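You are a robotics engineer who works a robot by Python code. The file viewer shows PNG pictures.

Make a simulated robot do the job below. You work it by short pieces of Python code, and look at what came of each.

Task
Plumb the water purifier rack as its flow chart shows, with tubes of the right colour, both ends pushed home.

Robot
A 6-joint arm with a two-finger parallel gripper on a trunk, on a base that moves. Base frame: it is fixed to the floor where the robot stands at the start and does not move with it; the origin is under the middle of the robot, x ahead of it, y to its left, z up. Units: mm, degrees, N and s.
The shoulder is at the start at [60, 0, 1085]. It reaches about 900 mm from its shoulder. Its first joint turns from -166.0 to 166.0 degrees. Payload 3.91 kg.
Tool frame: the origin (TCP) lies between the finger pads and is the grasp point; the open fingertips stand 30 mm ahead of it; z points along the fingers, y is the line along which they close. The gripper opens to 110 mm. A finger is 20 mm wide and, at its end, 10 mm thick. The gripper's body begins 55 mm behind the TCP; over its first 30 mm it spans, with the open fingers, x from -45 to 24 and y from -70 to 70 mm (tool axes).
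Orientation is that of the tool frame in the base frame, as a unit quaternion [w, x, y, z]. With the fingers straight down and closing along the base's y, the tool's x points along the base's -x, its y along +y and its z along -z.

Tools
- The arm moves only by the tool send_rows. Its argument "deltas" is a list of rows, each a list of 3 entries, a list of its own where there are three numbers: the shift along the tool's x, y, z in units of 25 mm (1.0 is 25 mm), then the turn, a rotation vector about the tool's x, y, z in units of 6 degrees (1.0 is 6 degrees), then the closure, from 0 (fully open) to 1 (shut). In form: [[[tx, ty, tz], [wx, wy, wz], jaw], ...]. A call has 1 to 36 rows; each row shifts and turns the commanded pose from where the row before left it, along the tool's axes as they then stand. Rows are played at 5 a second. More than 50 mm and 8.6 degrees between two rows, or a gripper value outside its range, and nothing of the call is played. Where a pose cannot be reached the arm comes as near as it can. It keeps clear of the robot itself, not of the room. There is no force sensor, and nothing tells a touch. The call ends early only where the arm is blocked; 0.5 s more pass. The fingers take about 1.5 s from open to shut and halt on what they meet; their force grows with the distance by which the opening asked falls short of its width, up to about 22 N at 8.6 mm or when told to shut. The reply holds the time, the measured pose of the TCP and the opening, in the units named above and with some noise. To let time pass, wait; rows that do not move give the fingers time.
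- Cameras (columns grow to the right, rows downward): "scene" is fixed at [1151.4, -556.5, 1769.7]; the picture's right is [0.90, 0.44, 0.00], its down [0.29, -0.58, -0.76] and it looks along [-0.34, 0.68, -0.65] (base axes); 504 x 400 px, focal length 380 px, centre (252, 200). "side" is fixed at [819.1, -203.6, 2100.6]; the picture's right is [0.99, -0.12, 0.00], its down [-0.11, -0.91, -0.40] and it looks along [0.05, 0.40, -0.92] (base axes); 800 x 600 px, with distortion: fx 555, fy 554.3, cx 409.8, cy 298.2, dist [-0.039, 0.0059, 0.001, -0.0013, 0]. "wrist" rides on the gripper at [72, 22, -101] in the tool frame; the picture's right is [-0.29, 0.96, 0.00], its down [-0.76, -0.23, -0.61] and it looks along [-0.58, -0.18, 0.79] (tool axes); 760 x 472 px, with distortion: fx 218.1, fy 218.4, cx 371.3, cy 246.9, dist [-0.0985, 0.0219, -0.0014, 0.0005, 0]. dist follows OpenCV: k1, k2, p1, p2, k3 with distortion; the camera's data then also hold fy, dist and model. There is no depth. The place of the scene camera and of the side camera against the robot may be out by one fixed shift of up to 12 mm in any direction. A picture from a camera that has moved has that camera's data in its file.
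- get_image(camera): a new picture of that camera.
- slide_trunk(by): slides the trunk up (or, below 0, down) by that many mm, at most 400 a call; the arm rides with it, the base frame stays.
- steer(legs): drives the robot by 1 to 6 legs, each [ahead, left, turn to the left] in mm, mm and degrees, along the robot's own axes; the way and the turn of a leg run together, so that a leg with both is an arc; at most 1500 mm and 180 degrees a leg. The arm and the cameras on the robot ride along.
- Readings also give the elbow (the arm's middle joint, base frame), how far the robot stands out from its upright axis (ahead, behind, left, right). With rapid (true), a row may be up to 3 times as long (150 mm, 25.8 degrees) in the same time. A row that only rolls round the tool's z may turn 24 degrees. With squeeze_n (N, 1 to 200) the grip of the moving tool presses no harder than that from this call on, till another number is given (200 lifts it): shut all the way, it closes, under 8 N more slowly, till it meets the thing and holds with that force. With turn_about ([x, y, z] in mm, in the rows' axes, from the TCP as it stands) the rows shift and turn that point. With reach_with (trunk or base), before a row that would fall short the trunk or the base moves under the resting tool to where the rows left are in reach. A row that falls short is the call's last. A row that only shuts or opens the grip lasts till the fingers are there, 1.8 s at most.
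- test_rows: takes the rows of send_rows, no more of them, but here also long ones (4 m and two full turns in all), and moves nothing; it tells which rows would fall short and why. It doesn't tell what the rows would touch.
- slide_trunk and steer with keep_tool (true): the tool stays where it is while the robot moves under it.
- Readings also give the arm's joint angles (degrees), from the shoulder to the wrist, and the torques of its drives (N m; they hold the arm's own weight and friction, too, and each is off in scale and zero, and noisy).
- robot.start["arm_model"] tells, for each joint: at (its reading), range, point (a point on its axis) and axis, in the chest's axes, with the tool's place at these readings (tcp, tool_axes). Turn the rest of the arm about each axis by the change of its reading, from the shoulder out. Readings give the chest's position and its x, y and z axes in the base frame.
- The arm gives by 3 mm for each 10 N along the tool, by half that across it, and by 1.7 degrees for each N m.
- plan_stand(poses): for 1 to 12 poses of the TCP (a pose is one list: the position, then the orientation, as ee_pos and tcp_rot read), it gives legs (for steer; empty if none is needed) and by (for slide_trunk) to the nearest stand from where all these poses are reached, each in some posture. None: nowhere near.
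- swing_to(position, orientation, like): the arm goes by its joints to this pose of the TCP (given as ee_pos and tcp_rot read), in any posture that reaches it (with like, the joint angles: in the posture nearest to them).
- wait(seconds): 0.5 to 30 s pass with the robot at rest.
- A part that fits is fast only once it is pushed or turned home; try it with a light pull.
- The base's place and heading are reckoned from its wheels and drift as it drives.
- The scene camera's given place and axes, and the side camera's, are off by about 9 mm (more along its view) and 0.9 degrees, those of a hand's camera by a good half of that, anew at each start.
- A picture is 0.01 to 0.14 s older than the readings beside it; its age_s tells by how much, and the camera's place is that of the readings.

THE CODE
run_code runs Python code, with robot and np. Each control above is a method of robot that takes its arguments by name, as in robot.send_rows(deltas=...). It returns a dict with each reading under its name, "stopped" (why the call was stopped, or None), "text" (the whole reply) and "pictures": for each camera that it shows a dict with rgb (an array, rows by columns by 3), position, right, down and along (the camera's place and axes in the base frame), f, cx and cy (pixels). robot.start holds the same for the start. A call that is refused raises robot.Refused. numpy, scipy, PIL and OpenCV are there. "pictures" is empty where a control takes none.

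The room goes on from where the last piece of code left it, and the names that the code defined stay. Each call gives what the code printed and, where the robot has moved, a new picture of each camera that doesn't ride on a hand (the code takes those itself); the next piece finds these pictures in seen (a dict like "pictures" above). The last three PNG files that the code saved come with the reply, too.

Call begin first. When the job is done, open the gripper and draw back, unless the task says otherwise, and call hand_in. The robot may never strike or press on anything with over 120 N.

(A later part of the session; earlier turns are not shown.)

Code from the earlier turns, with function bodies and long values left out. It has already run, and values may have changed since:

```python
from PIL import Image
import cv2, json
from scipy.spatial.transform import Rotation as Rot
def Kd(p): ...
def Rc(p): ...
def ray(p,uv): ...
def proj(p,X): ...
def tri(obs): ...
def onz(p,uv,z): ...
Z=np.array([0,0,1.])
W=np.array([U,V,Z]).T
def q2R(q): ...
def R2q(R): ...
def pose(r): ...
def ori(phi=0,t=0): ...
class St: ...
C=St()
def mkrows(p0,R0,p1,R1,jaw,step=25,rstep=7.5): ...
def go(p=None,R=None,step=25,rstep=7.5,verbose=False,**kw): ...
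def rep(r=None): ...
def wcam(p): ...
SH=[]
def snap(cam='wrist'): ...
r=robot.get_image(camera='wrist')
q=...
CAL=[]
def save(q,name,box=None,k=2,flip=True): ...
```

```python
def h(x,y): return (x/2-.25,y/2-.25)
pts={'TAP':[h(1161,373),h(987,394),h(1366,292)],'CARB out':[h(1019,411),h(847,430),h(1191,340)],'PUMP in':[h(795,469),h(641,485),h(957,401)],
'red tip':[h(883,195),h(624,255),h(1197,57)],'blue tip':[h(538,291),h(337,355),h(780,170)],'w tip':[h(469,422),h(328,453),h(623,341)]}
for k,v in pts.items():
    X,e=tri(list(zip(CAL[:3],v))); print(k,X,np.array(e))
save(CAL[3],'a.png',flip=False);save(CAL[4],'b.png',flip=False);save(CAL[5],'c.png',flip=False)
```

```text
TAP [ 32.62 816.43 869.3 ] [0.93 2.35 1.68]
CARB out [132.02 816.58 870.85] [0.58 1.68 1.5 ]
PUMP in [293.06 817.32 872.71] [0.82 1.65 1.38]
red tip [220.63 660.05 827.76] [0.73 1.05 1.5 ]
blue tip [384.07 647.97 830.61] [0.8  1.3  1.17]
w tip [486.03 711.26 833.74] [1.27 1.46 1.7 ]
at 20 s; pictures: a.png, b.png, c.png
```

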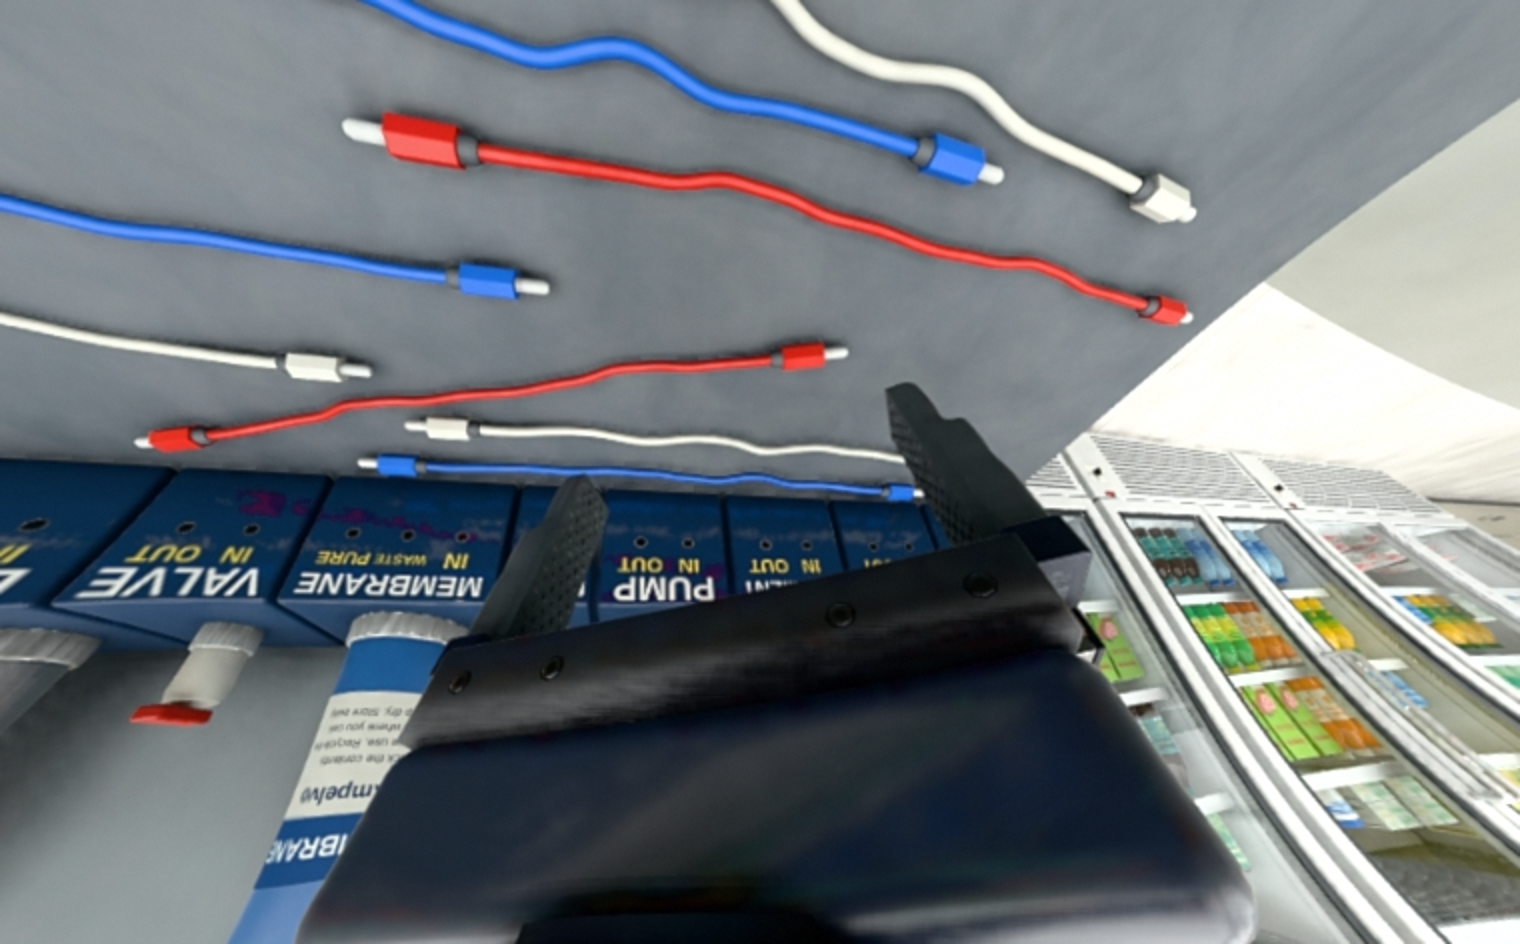

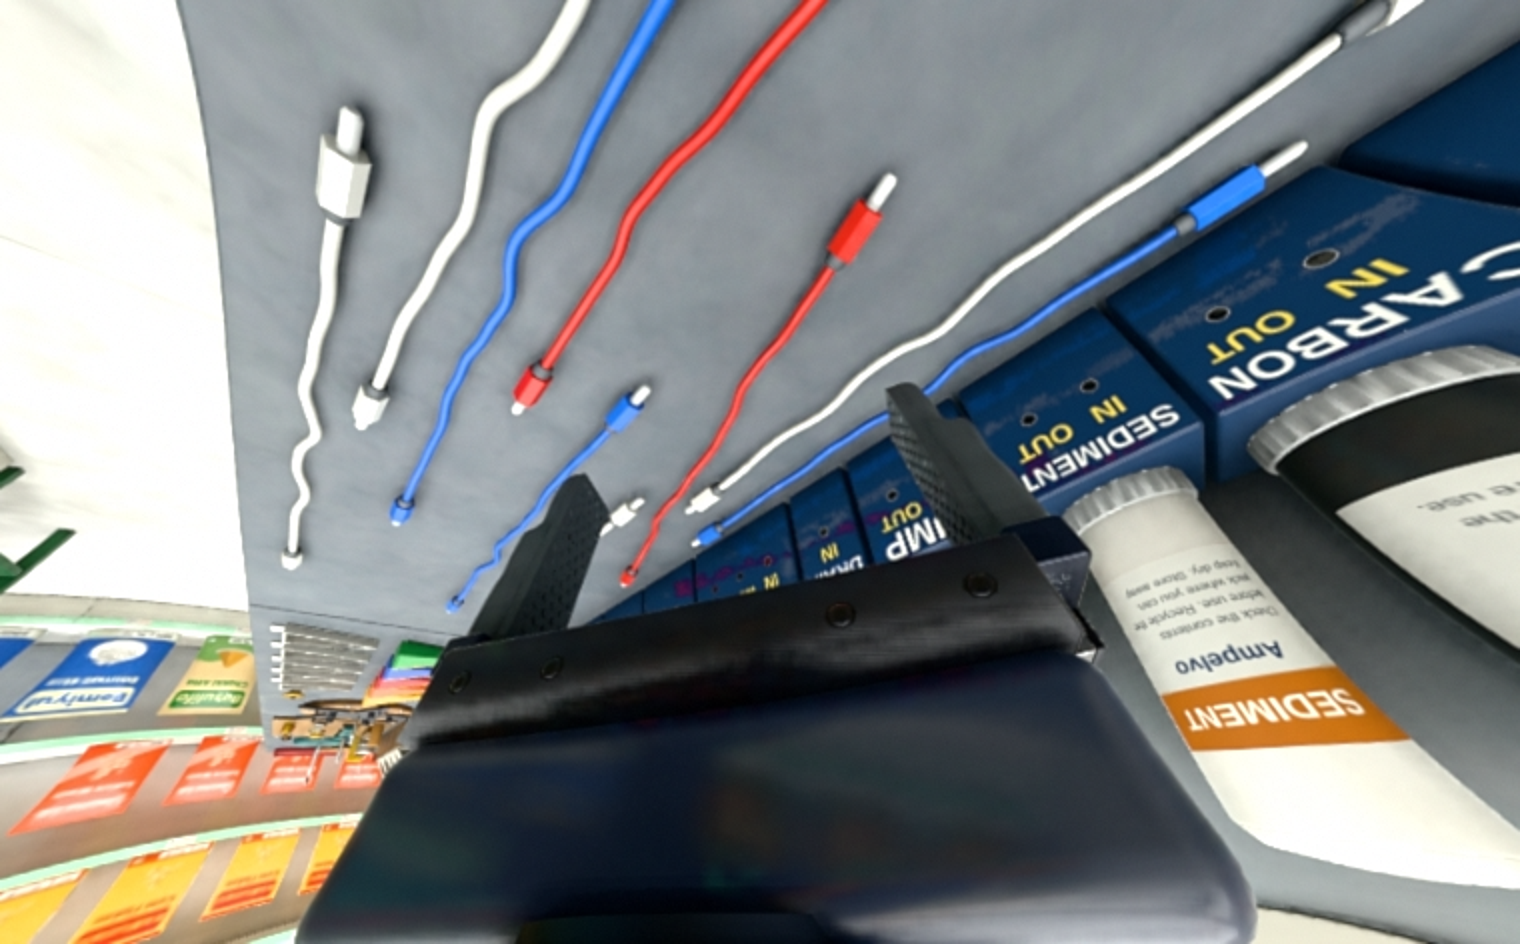

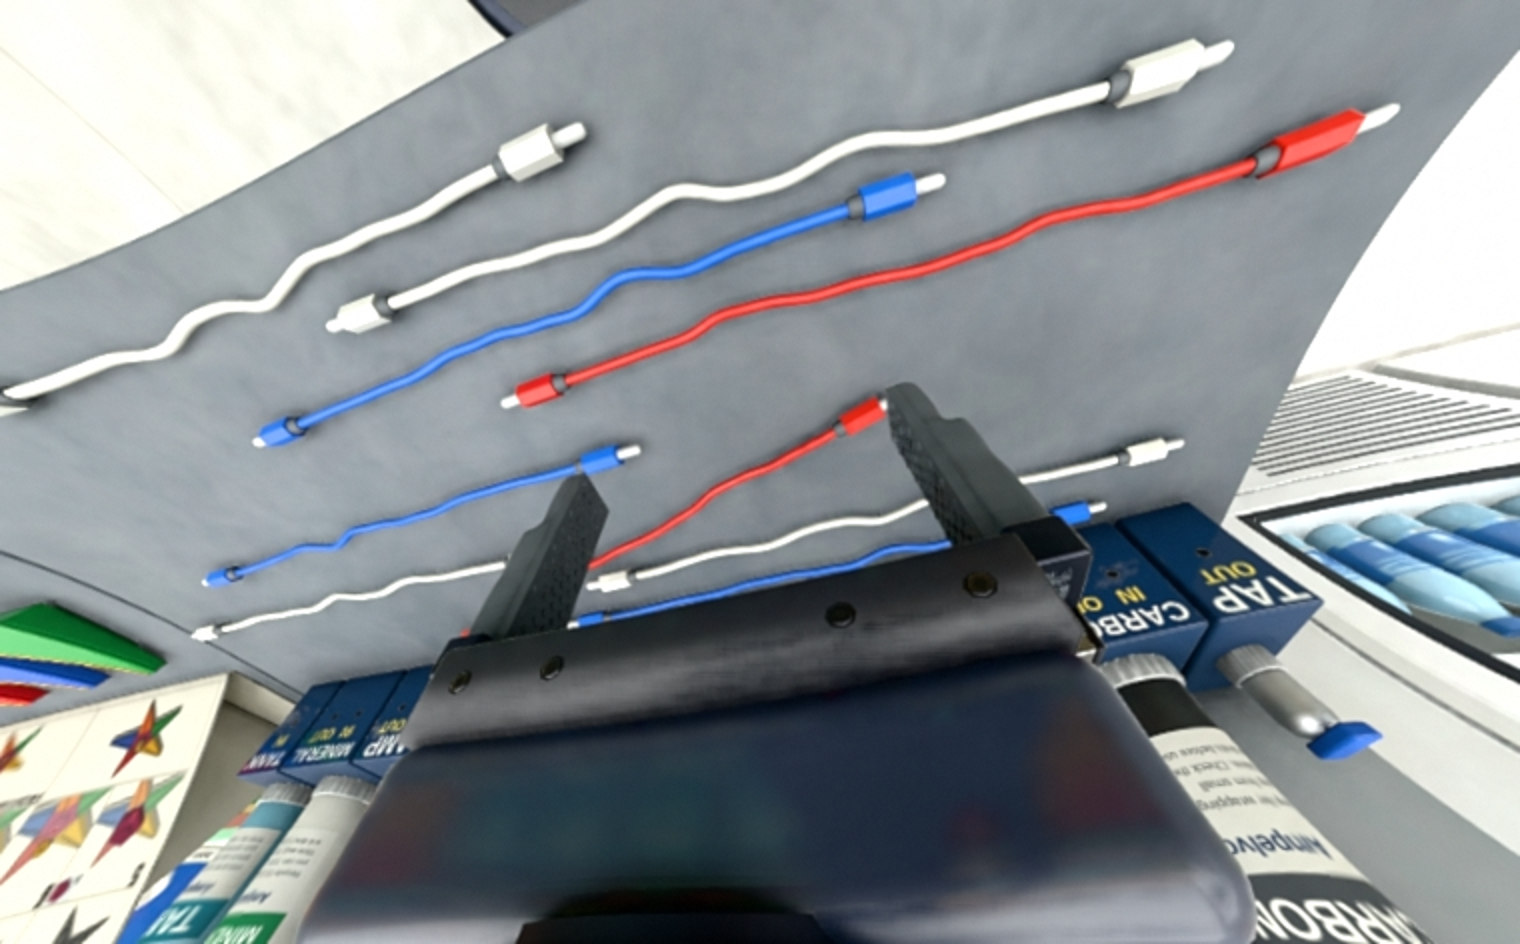

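```python
def ortho(q,o,ex,ey,w,hh,k=4,interp=cv2.INTER_CUBIC):
    # picture of plane: pixel (i,j) -> o+ex*i/k+ey*j/k
    i,j=np.meshgrid(np.arange(int(w*k)),np.arange(int(hh*k)))
    X=np.array(o,float)+np.outer(i.ravel()/k,ex)+np.outer(j.ravel()/k,ey)
    uv=fproj(q,X).astype(np.float32)
    return cv2.remap(q['rgb'],uv[:,0].reshape(i.shape),uv[:,1].reshape(i.shape),interp)
def fproj(q,X):
    K,d=Kd(q); Xc=(np.atleast_2d(X)-q['position'])@Rc(q)
    zz=np.maximum(Xc[:,2],1e-3); x=Xc[:,0]/zz;y=Xc[:,1]/zz;r2=x*x+y*y
    f=1+d[0]*r2+d[1]*r2*r2
    xd=x*f+2*d[2]*x*y+d[3]*(r2+2*x*x); yd=y*f+d[2]*(r2+2*y*y)+2*d[3]*x*y
    return np.clip(np.stack([K[0,0]*xd+K[0,2],K[1,1]*yd+K[1,2]],1),-1e4,1e4)
for p,R in [([100,735,900],ori(0,25)),([200,735,900],ori(0,25)),([300,745,890],ori(0,30)),([400,735,900],ori(0,25)),([500,735,900],ori(0,25)),([450,720,910],ori(25,15)),([250,720,910],ori(25,15)),([150,720,910],ori(-20,15)),([330,720,910],ori(-20,15)),([300,730,930],ori(0,0)),([300,700,930],ori(0,45))]:
    go(p,R); go(verbose=True); CAL.append(snap())
ims=[ortho(q,[-20,817,925],[1,0,0],[0,0,-1],700,110,2.2) for q in CAL[6:12]]
Image.fromarray(np.vstack(ims)).save('a.png')
save(CAL[8],'b.png')
```

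```text
t 23.8 pos [102.85 734.81 900.4 ] err [ 2.85 -0.19  0.4 ] rot err [-0.04 -0.33 -0.22] w 109.9 q [-20.0, 57.5, 0.0, 67.7, -16.9, 32.5, 33.8]
t 25.5 pos [201.62 736.01 899.5 ] err [ 1.62  1.01 -0.5 ] rot err [-0.06 -0.32 -0.27] w 109.9 q [-9.8, 54.4, 0.0, 74.5, -10.7, 27.0, 19.6]
t 27.9 pos [301.19 743.6  890.7 ] err [ 1.19 -1.4   0.7 ] rot err [-0.05 -0.09 -0.02] w 109.9 q [1.3, 54.7, 0.0, 78.3, 0.1, 16.9, -0.3]
t 29.6 pos [402.39 735.84 899.  ] err [ 2.39  0.84 -1.  ] rot err [-0.05  0.15 -0.01] w 109.9 q [12.4, 54.5, 0.0, 74.2, 10.5, 27.2, -19.6]
t 31.1 pos [501.78 734.75 899.6 ] err [ 1.78 -0.25 -0.4 ] rot err [-0.05  0.15 -0.01] w 109.9 q [22.6, 57.9, 0.0, 67.0, 16.6, 32.8, -33.7]
t 32.7 pos [451.76 721.03 908.3 ] err [ 1.76  1.03 -1.7 ] rot err [-0.16  0.19 -0.11] w 109.9 q [19.2, 57.5, 0.0, 63.3, 13.7, 49.1, -51.0]
t 35.1 pos [250.18 720.46 910.7 ] err [0.18 0.46 0.7 ] rot err [-0.16  0.2  -0.2 ] w 109.9 q [-1.7, 53.9, 0.0, 70.6, 8.6, 42.0, -27.8]
t 37.1 pos [151.22 720.5  910.2 ] err [1.22 0.5  0.2 ] rot err [0.31 0.07 0.13] w 109.9 q [-16.1, 56.6, 0.0, 64.9, -12.5, 46.8, 44.8]
t 39.4 pos [331.53 719.45 911.7 ] err [ 1.53 -0.55  1.7 ] rot err [ 0.08 -0.04  0.11] w 109.9 q [2.6, 53.4, 0.0, 71.6, -7.2, 40.9, 23.2]
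t 40.9 pos [300.92 730.58 931.6 ] err [0.92 0.58 1.6 ] rot err [-0.46 -0.16 -0.13] w 109.9 q [1.2, 59.3, 0.0, 53.8, -0.1, 67.2, 0.1]
t 42.9 pos [300.68 699.72 930.  ] err [ 0.68 -0.28  0.  ] rot err [-0.04  0.02 -0.28] w 109.9 q [1.4, 45.5, 0.0, 97.2, -0.7, -7.7, 0.6]
at 43 s; pictures: scene, side, a.png, b.png
```

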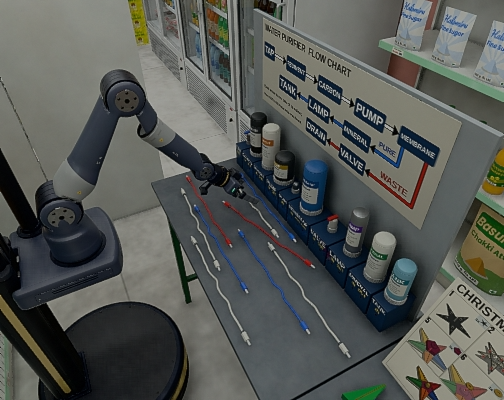

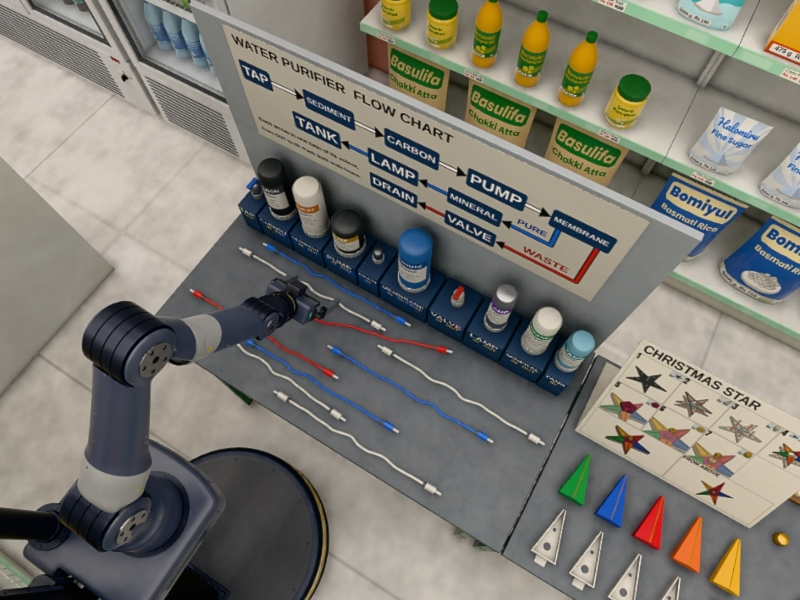

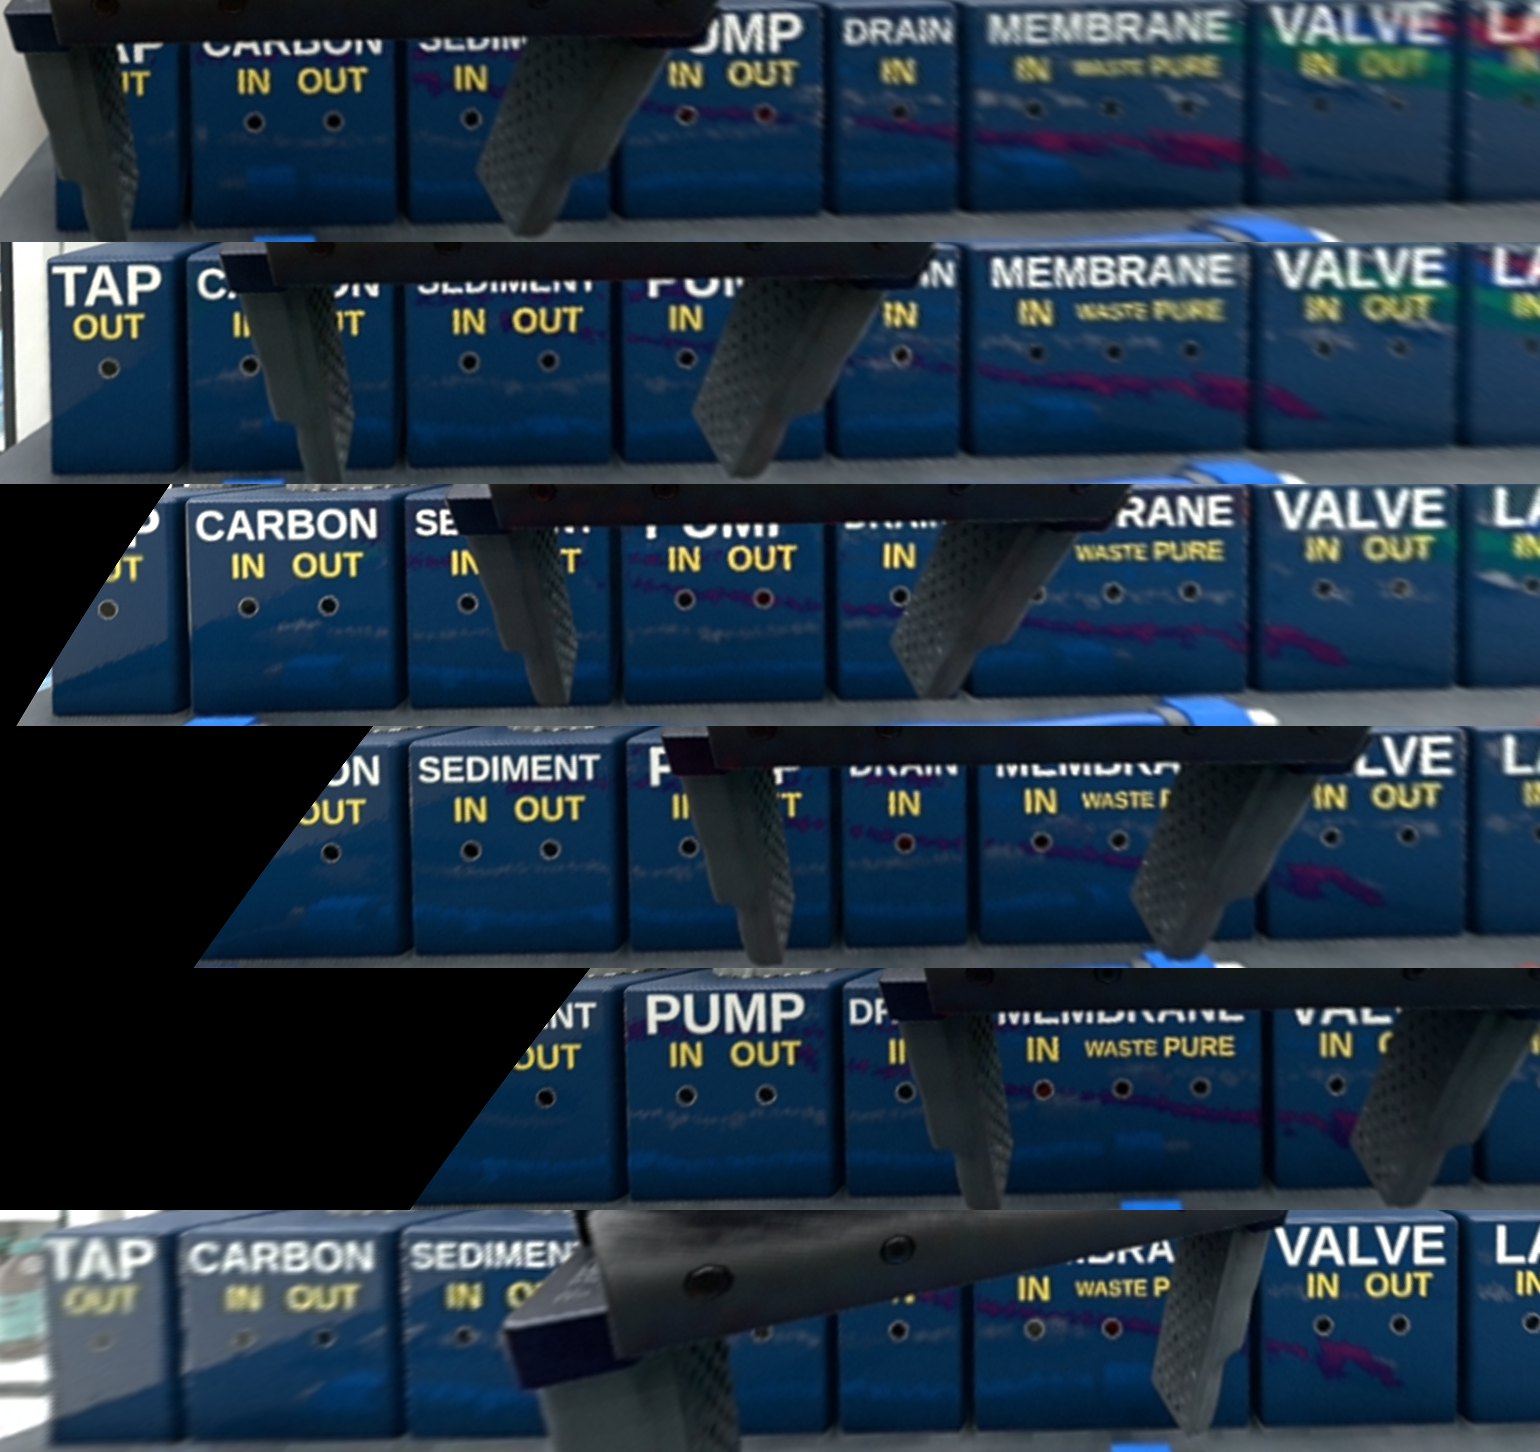

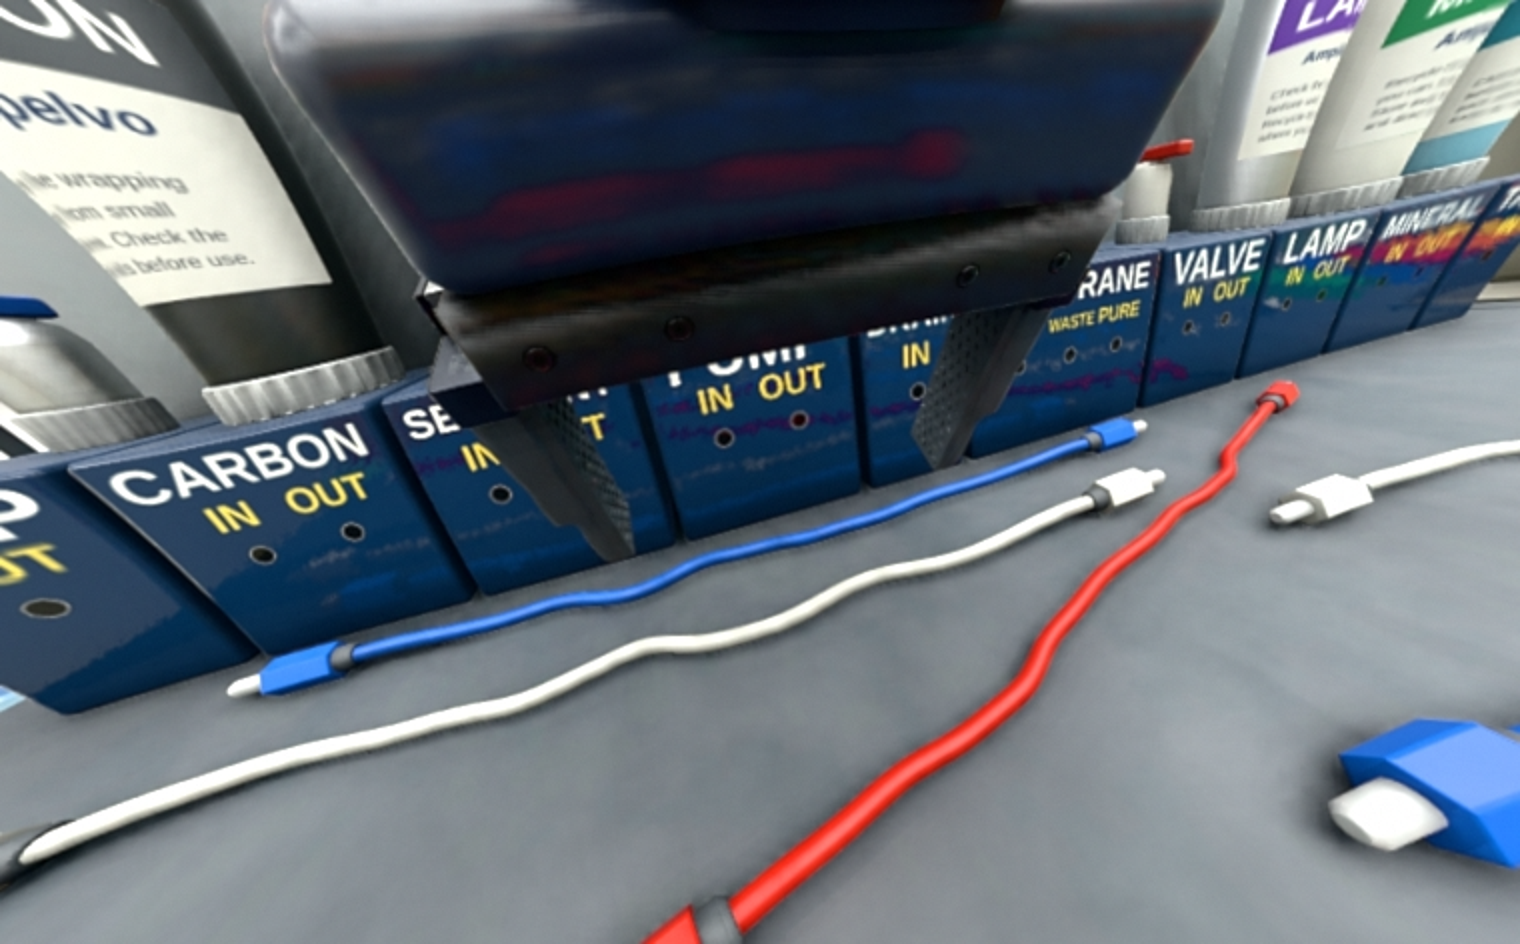

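```python
from scipy.optimize import least_squares
names=['TAP','CARB_I','CARB_O','SED_I','SED_O','PUMP_I','PUMP_O','DRAIN','MEM_I','MEM_W','MEM_P','VAL_I','VAL_O','LAMP_I','LAMP_O','MIN_I','MIN_O','TANK']
u0=[30,93.5,129.5,193,229,292,328,390,452,488,524,585,621,684,720,783,819,882]
PORT={n:np.array([u,817,868.5+ (u-30)*0.012]) for n,u in zip(names,u0)}
def ringfind(q,X,rng=6,k=8,ret=False):
    m=rng+7
    im=ortho(q,X+[-m,0,m],[1,0,0],[0,0,-1],2*m+1/k,2*m+1/k,k).astype(np.float32)
    g=im[...,1]*0.5+im[...,2]*0.5
    n=int(6*k); yy,xx=np.mgrid[-n:n+1,-n:n+1]/k; rr=np.hypot(xx,yy)
    t=(1/(1+np.exp(-(rr-3.2)/0.35))*0.7+0.6*np.exp(-((rr-4.2)/0.7)**2)).astype(np.float32)
    sc=cv2.matchTemplate(g,t,cv2.TM_CCOEFF_NORMED)
    _,mx,_,loc=cv2.minMaxLoc(sc)
    x,y=loc
    if 0<x<sc.shape[1]-1 and 0<y<sc.shape[0]-1:
        x=x+0.5*(sc[loc[1],x-1]-sc[loc[1],x+1])/(sc[loc[1],x-1]-2*mx+sc[loc[1],x+1]-1e-9)
        y=y+0.5*(sc[y-1,loc[0]]-sc[y+1,loc[0]])/(sc[y-1,loc[0]]-2*mx+sc[y+1,loc[0]]-1e-9)
    Y=X+np.array([(x+n)/k-m,0,m-(y+n)/k])
    return (Y,mx,im) if ret else (Y,mx)
OBS=[]
for i,q in enumerate(CAL):
    s_=''
    for n in names:
        uv=fproj(q,PORT[n])[0]
        if not(15<uv[0]<745 and 15<uv[1]<460) or np.linalg.norm(PORT[n]-q['position'])>400: continue
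        Y,mx=ringfind(q,PORT[n],rng=7)
        if mx>0.8: OBS.append((i,n,fproj(q,Y)[0])); s_+=f' {n}:{mx:.2f}'
    print(i,s_)
q=CAL[0]; HP0=np.mean([q['tR'].T@(q['position']-q['tp']) for q in CAL],0); HR0=Rot.from_matrix([q['tR'].T@Rc(q) for q in CAL]).mean().as_matrix()
print(HP0)
def corr(q,x):
    # x: rotvec (cam frame, rad), shift (tool frame)
    Rq=Rc(q); tR=Rq@HR0.T
    R=Rq@Rot.from_rotvec(x[:3]).as_matrix()
    o=dict(q); o['position']=q['position']+tR@x[3:6]; o['right'],o['down'],o['along']=R.T
    return o
used=[n for n in names if sum(o[1]==n for o in OBS)>=3]
def res(x):
    cs=[corr(q,x[:6]) for q in CAL]; Pn=x[6:].reshape(-1,3)
    return np.concatenate([fproj(cs[i],Pn[used.index(n)])[0]-uv for i,n,uv in OBS if n in used])
x0=np.concatenate([np.zeros(6)]+[PORT[n] for n in used])
sol=least_squares(res,x0,loss='soft_l1',f_scale=0.4,x_scale=np.r_[[.01]*3,np.ones(len(x0)-3)])
print('rot',np.degrees(sol.x[:3]),'shift',sol.x[3:6],'rms',np.sqrt(np.mean(sol.fun**2)),np.median(abs(sol.fun)))
for n,p in zip(used,sol.x[6:].reshape(-1,3)): print(n,p)
e=sol.fun.reshape(-1,2); oo=[o for o in OBS if o[1] in used]
for i in range(len(CAL)):
    ee=np.array([e[j] for j,o in enumerate(oo) if o[0]==i])
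    if len(ee): print(i,len(ee),ee.mean(0),ee.std(0))
```

```text
0  CARB_I:0.86 CARB_O:0.87 SED_O:0.88 PUMP_I:0.87 PUMP_O:0.87 DRAIN:0.82
1  TAP:0.89 CARB_O:0.87 SED_I:0.87 SED_O:0.85 PUMP_I:0.82
2  SED_I:0.90 SED_O:0.89 PUMP_I:0.90 DRAIN:0.86 MEM_I:0.83 MEM_W:0.84 MEM_P:0.87
3  CARB_O:0.83 SED_I:0.82 SED_O:0.86 PUMP_I:0.84 PUMP_O:0.90 MEM_I:0.84 MEM_W:0.85 MEM_P:0.87
4  CARB_I:0.87 CARB_O:0.93 SED_I:0.91 SED_O:0.90 PUMP_O:0.86
5 
6  CARB_I:0.95 CARB_O:0.93 SED_I:0.93 PUMP_I:0.83 PUMP_O:0.84
7  TAP:0.95 CARB_I:0.94 SED_I:0.95 SED_O:0.93 PUMP_I:0.91 DRAIN:0.82 MEM_I:0.81 MEM_W:0.81
8  TAP:0.95 CARB_I:0.94 CARB_O:0.95 SED_I:0.96 PUMP_I:0.94 PUMP_O:0.91 DRAIN:0.92 MEM_W:0.89 MEM_P:0.89
9  CARB_O:0.95 SED_I:0.96 SED_O:0.95 PUMP_I:0.96 DRAIN:0.92 MEM_I:0.88 MEM_W:0.89 VAL_I:0.86 VAL_O:0.86 LAMP_I:0.84
10  SED_O:0.94 PUMP_I:0.96 PUMP_O:0.95 DRAIN:0.96 MEM_I:0.95 MEM_W:0.88 MEM_P:0.91 VAL_I:0.89 LAMP_I:0.87 LAMP_O:0.89 MIN_I:0.86 MIN_O:0.82
11  SED_I:0.81 DRAIN:0.92 MEM_I:0.82 MEM_W:0.91 VAL_I:0.90 VAL_O:0.91 LAMP_I:0.91
12  SED_I:0.93 SED_O:0.92 PUMP_I:0.94 DRAIN:0.83 MEM_I:0.86 MEM_W:0.81
13  TAP:0.97 CARB_O:0.95 SED_I:0.92 SED_O:0.90
14  CARB_O:0.95 SED_I:0.95 SED_O:0.97 PUMP_O:0.95 DRAIN:0.91 MEM_I:0.81
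15  CARB_I:0.91 CARB_O:0.91 PUMP_I:0.91 PUMP_O:0.90 DRAIN:0.89
16  TAP:0.97 CARB_I:0.93 CARB_O:0.95 SED_I:0.93 PUMP_I:0.91 PUMP_O:0.88 DRAIN:0.88 MEM_I:0.89 MEM_W:0.86 MEM_P:0.86 VAL_I:0.84
[  71.29   22.52 -100.53]
rot [0.48 0.04 0.65] shift [ 5.94  5.62 -6.95] rms 0.7098628224454266 0.2818709870955445
TAP [ 26.49 805.88 874.22]
CARB_I [ 88.46 807.17 873.65]
CARB_O [124.46 808.72 873.18]
SED_I [187.33 808.95 872.91]
SED_O [223.13 808.68 873.05]
PUMP_I [286.58 808.57 873.22]
PUMP_O [322.47 808.96 873.47]
DRAIN [385.29 809.54 873.08]
MEM_I [448.03 809.77 872.74]
MEM_W [483.84 810.11 872.74]
MEM_P [520.06 810.7  872.89]
VAL_I [582.22 810.23 872.8 ]
LAMP_I [679.1  809.39 873.16]
0 6 [-0.29 -0.1 ] [0.17 0.2 ]
1 5 [0.47 0.06] [0.21 0.08]
2 7 [-0.02  0.19] [0.13 0.07]
3 8 [ 0.17 -0.13] [0.09 0.16]
4 5 [-0.32  0.27] [0.18 0.22]
6 5 [0.86 0.77] [0.4  0.11]
7 8 [0.03 0.19] [0.48 0.24]
8 9 [-1.11 -0.43] [0.67 0.4 ]
9 9 [-0.   -0.62] [0.18 0.14]
10 9 [0.2  0.81] [0.19 0.34]
11 6 [0.04 0.22] [0.21 0.12]
12 6 [-0.93  0.57] [0.43 0.12]
13 4 [-0.04  0.12] [0.17 0.11]
14 6 [-0.24 -0.69] [0.15 0.21]
15 5 [ 2.04 -0.52] [1.52 0.47]
16 11 [ 0.75 -0.3 ] [0.97 0.14]
at 43 s; pictures: none, as the robot has not moved
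```

```python
for q in CAL: print(q['tR'].T@(q['position']-q['tp']), np.degrees(Rot.from_matrix(HR0.T@q['tR'].T@Rc(q)).as_rotvec()))
HX=sol.x[:6].copy()
def jaw(w,n=1,**kw):
    C.jaw=float(np.clip(1-w/110,0,1))
    r=robot.send_rows(deltas=[[[0,0,0],[0,0,0],C.jaw]]*n,**kw); C.last=r; return r['gripper_width']
go([120,620,930],ori(0,0))
FV=[]
for w in (110,70,35,14,0):
    print(jaw(w,2)); go(); FV.append(snap()); print(FV[-1]['w'])
def toolcam(x):
    R=HR0@Rot.from_rotvec(x[:3]).as_matrix()
    o=dict(CAL[0]); o['position']=HP0+x[3:6]; o['right'],o['down'],o['along']=R.T; return o
ims=[]
for q in FV[2:]:
    ims.append(np.array(Image.fromarray(q['rgb']).crop((300,160,460,320)).resize((640,640),Image.BICUBIC)))
g=lambda a:(255*(a/255.)**0.6).astype(np.uint8)
Image.fromarray(g(np.hstack(ims))).save('a.png')
Image.fromarray(g(np.vstack([np.array(Image.fromarray(q['rgb']).crop((220,170,540,330)).resize((1280,640),Image.BICUBIC)) for q in FV[:2]]))).save('b.png')
```

```text
[ 72.28  22.16 -99.97] [0.01 0.08 0.01]
[  72.22   22.44 -101.77] [ 0.07 -0.02  0.14]
[ 70.81  22.64 -99.47] [-0.03 -0.02  0.  ]
[  71.32   21.49 -101.32] [-0.12 -0.02 -0.03]
[  73.27   22.53 -101.46] [ 0.01 -0.12  0.06]
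[  71.36   23.11 -100.28] [ 0.04 -0.05  0.08]
[  71.33   22.26 -100.31] [ 0.07 -0.01  0.03]
[  72.52   22.35 -102.36] [0.02 0.18 0.06]
[  70.34   23.37 -100.12] [-0.13  0.03 -0.03]
[  70.66   23.54 -101.97] [ 0.01 -0.09 -0.05]
[  71.38   23.04 -100.42] [ 0.04  0.01 -0.07]
[  70.85   22.85 -100.87] [ 0.01 -0.02  0.  ]
[ 71.04  22.97 -99.27] [ 0.03 -0.06 -0.04]
[  70.56   23.27 -100.45] [-0.01 -0.05 -0.12]
[  71.76   22.85 -100.45] [-0.04  0.04 -0.01]
[ 71.07  21.12 -99.09] [-0.09  0.01  0.04]
[ 69.23  20.94 -99.38] [ 0.1   0.11 -0.08]
109.9
109.9
70.0
70.0
35.0
35.0
14.4
14.4
0.4
0.4
at 50 s; pictures: scene, side, a.png, b.png
```

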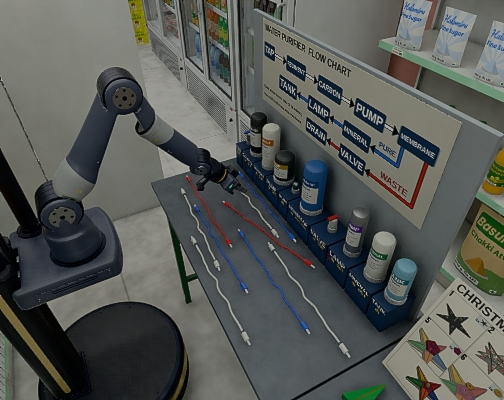

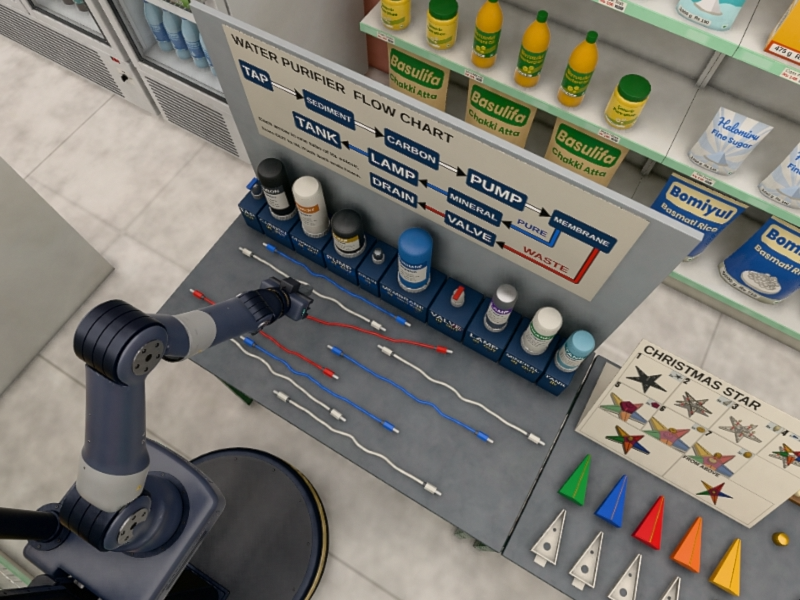

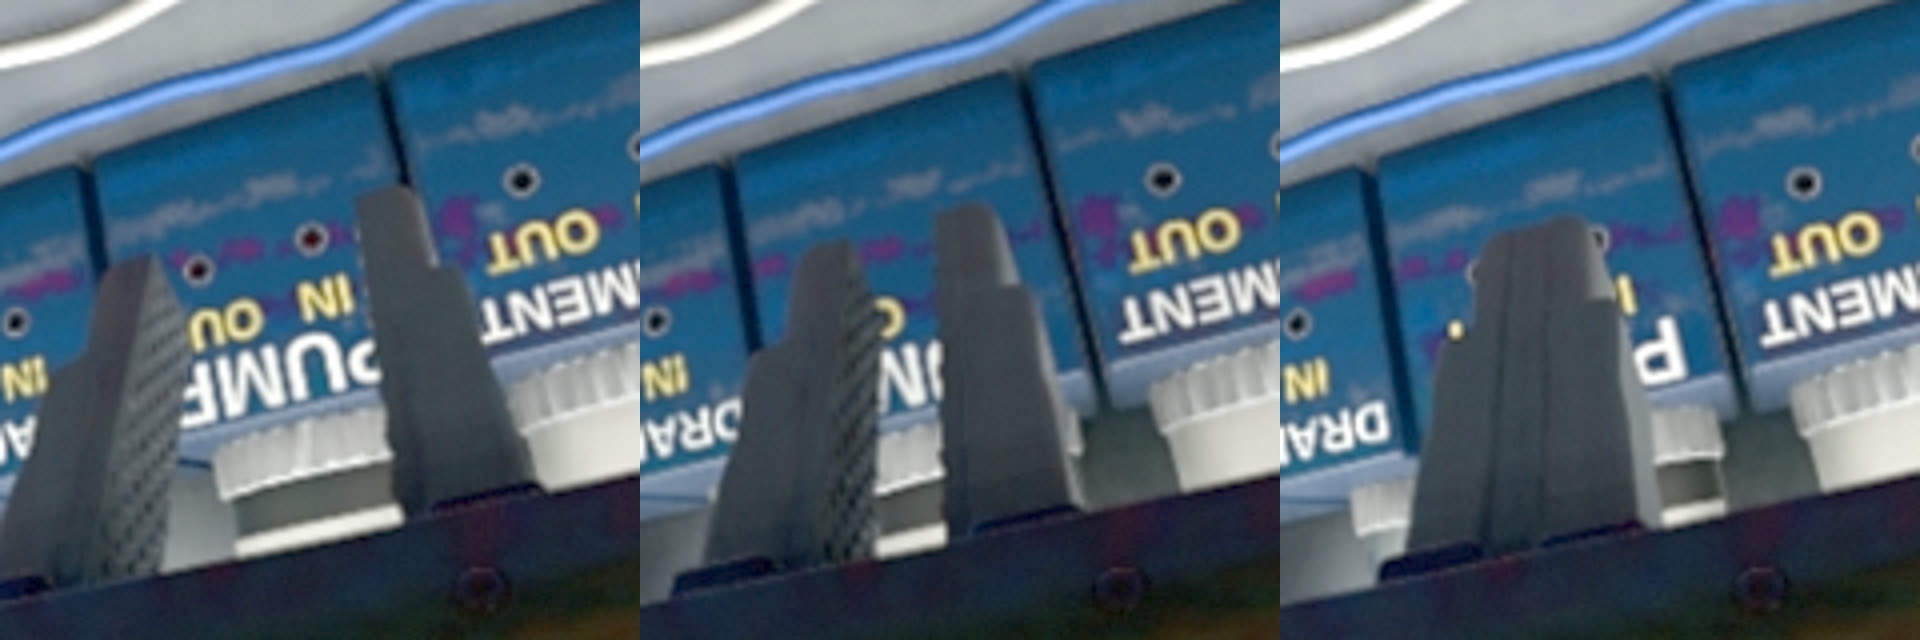

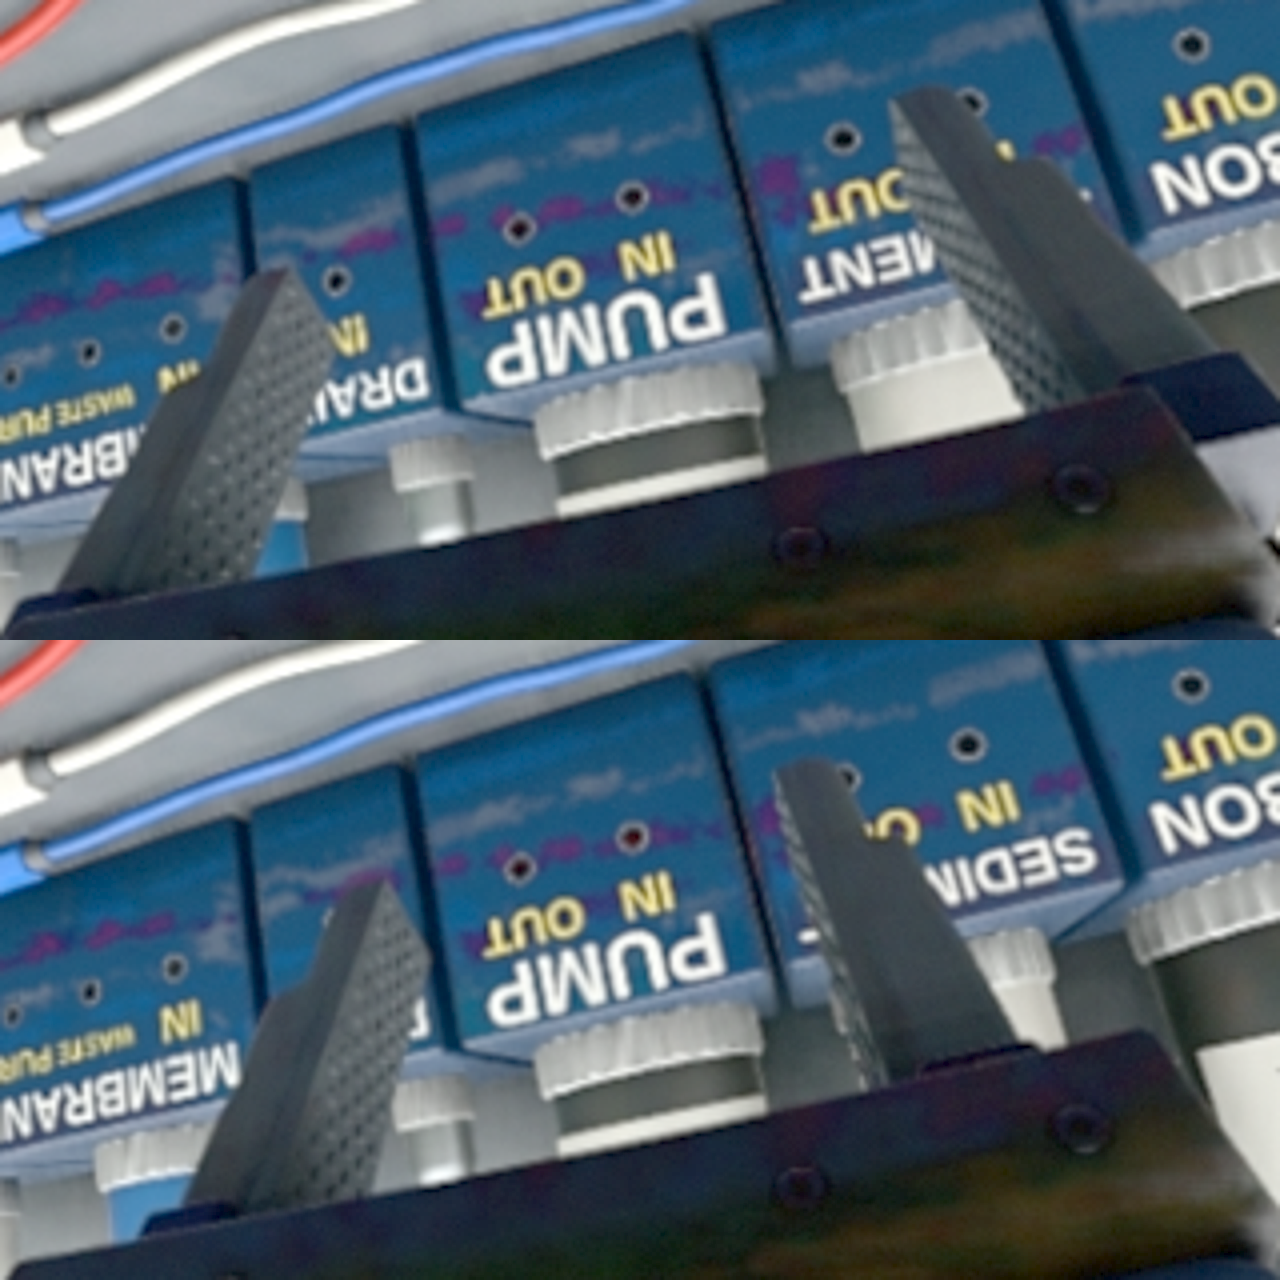

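```python
print(C.last['text']); rep()
p,R=pose(C.last)
t=robot.test_rows(deltas=mkrows(p,R,np.array([120,620,930.]),ori(0,0),1.0)); print(t['text'])
# which pose source fits the pictures best?
def mk(p,R,x):
    o=dict(CAL[0]); o['position']=p+R@(HP0+x[3:6]); o['right'],o['down'],o['along']=(R@HR0@Rot.from_rotvec(x[:3]).as_matrix()).T; return o
def src(q,kind):
    Rq=Rc(q)@HR0.T; pq=q['position']-Rq@HP0
    if kind=='cam': return pq,Rq
    if kind=='ee': return q['tp'],q['tR']
    if kind=='cmd': return q['cp'],q['cR']
    if kind=='cmdp': return q['cp'],Rq
    if kind=='avg': return (pq+q['tp'])/2,Rot.from_matrix([Rq,q['tR']]).mean().as_matrix()
for kind in ('cam','ee','cmd','cmdp','avg'):
    PS=[src(q,kind) for q in CAL]
    def res(x):
        cs=[mk(*ps,x[:6]) for ps in PS]; Pn=x[6:].reshape(-1,3)
        return np.concatenate([fproj(cs[i],Pn[used.index(n)])[0]-uv for i,n,uv in OBS if n in used])
    so=least_squares(res,sol.x,loss='soft_l1',f_scale=0.4,x_scale=np.r_[[.01]*3,np.ones(len(x0)-3)])
    print(kind,'rot',np.degrees(so.x[:3]),'shift',so.x[3:6],'rms',np.sqrt(np.mean(so.fun**2)),np.median(abs(so.fun)),so.x[6:].reshape(-1,3)[5])
```

```text
time_s: 50.3
ee_pos: [646.1, 378.4, 929.6]
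tcp_rot: [0.314, -0.416, 0.839, 0.157]
gripper_width: 0.4
joint angles: [-0.7, 44.6, 0.0, 96.6, 25.5, -2.6, -24.1]
joint torques: [2.27, -16.09, 0.24, -7.24, -0.04, -0.83, -0.02]
elbow: [455.6, 115.6, 1364.0]
joints allow a turn about the tool's z of: [220.0, -160.0]
trunk travel left (down, up): [-525.0, 65.0]
robot x, y, heading: [284.5, -120.9, 53.5]
stands out: [645.0, 296.0, 296.0, 296.0]
chest position: [285.7, -121.0, 1085.6]
chest axes: [[0.5905, 0.807, -0.0009], [-0.807, 0.5905, -0.0005], [0.0001, 0.001, 1.0]]
t 50.3 pos [284.65 692.54 929.6 ] err [164.65  72.54  -0.4 ] rot err [41.1   0.15  0.05] w 0.4 q [-0.7, 44.6, 0.0, 96.6, 25.5, -2.6, -24.1]
would fall short: row 1, 2, 3, 4, 5, 6, 7, 8 (row 1: the arm can't take that pose from this posture; short by 21.0 mm and 5.0 degrees; another posture of the arm reaches the last pose; with reach_with the robot looks for a place from which the rows are in reach)
cam rot [0.48 0.04 0.65] shift [ 5.94  5.62 -6.95] rms 0.7098628556121772 0.28187129231773156 [286.58 808.57 873.22]
ee rot [ 0.57 -0.1   0.63] shift [ 7.12  4.96 -4.37] rms 0.5387404873431364 0.27222061813579046 [287.51 809.03 869.44]
cmd rot [ 0.86 -0.01  0.51] shift [ 7.    5.36 -5.32] rms 0.6526943904494872 0.3027622158316774 [284.94 808.2  869.34]
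cmdp rot [ 0.69 -0.07  0.54] shift [ 6.98  5.02 -5.2 ] rms 0.49660083072704797 0.29260634338368163 [285.82 808.15 869.88]
avg rot [ 0.53 -0.05  0.63] shift [ 6.52  5.68 -5.84] rms 0.489721635735123 0.23765266769787274 [286.8  808.74 871.43]
at 50 s; pictures: scene, side
```

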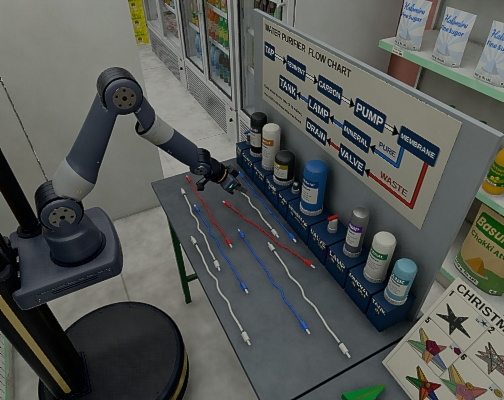

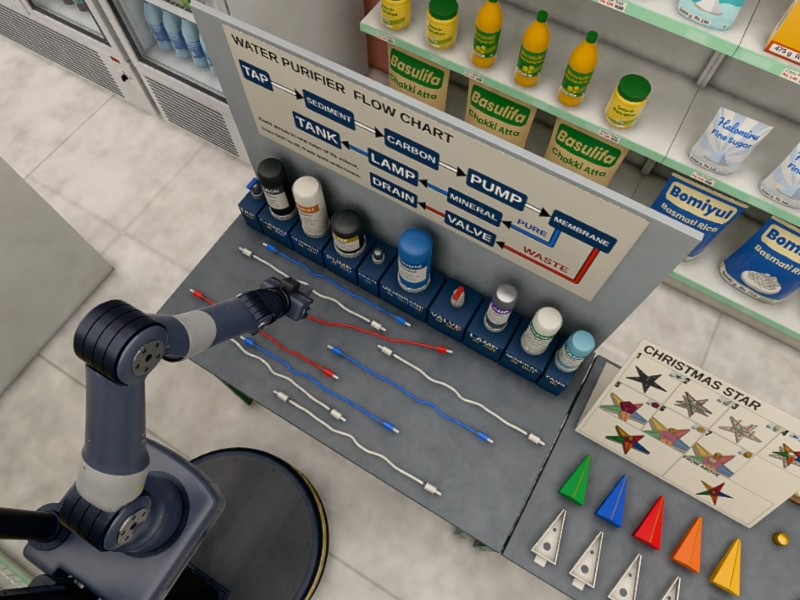

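```python
def sync():
    C.p,C.R=pose(C.last)
def go(p=None,R=None,step=25,rstep=7.5,verbose=False,test=True,tol=8,**kw):
    p=C.p.copy() if p is None else np.array(p,float); R=C.R if R is None else R
    rows=mkrows(C.p,C.R,p,R,C.jaw,step,rstep)
    for i in range(0,len(rows),36):
        if test and len(rows)>1:
            t=robot.test_rows(deltas=rows[i:i+36])['text']
            if 'would fall short' in t: raise RuntimeError(t)
        r=robot.send_rows(deltas=rows[i:i+36],**kw); C.last=r
        if r['stopped']:
            print('STOPPED',r['text']); sync(); raise RuntimeError('stopped')
    pm,Rm=pose(r)
    if np.linalg.norm(pm-p)>tol or np.degrees(Rot.from_matrix(Rm@R.T).magnitude())>4 or not r['text'].startswith('time_s'):
        print('OFF',p,pm,r['text']); 
        if np.linalg.norm(pm-p)>tol or np.degrees(Rot.from_matrix(Rm@R.T).magnitude())>4: sync(); raise RuntimeError('off')
    C.p,C.R=p,R
    if verbose: rep()
    return r
AM=robot.start['arm_model']; JI=[0,1,3,4,5,6]
def fk(q6,chest=None):
    r=chest or C.last
    cp=np.array(r['chest position']); cR=np.array(r['chest axes']).T
    R=np.eye(3);t=np.zeros(3);pts=[]
    for j,qq in zip(JI,q6):
        a=np.array(AM['axis'][j]);pt=np.array(AM['point'][j])
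        pts.append(R@pt+t)
        Rj=Rot.from_rotvec(a/np.linalg.norm(a)*np.radians(qq-AM['at'][j])).as_matrix()
        t=t+R@(pt-Rj@pt);R=R@Rj
    return W.T@(cp+cR@(R@np.array(AM['tcp'])+t)), W.T@cR@R@np.array(AM['tool_axes']).T
def qnow(): return np.array(C.last['joint angles'])[JI]
def ik(p,R,q0=None,chest=None):
    q0=np.array([0,45,80,0,40,0.]) if q0 is None else q0
    def f(q):
        pp,RR=fk(q,chest); return np.r_[pp-p,200*Rot.from_matrix(RR@R.T).as_rotvec()]
    so=least_squares(f,q0); return so.x,np.linalg.norm(so.fun)
sync(); print(fk(qnow())[0],C.p)
q=qnow()
p1,R1=fk([q[0],q[1],q[2],q[3],15,q[5]])
print(p1,R1)
go(p1,R1,step=10,rstep=3,verbose=True)
```

```text
[286.3  692.31 930.77] [284.65 692.54 929.6 ]
[260.99 643.38 900.79] [[ 0.02 -0.99 -0.12]
 [-0.91 -0.07  0.42]
 [-0.42  0.11 -0.9 ]]
t 52.3 pos [262.07 643.79 901.4 ] err [1.09 0.41 0.61] rot err [ 0.15 -0.3  -0.08] w 0.4 q [-0.7, 44.2, 0.0, 96.7, 24.4, 15.0, -23.1]
at 52 s; pictures: scene, side
```

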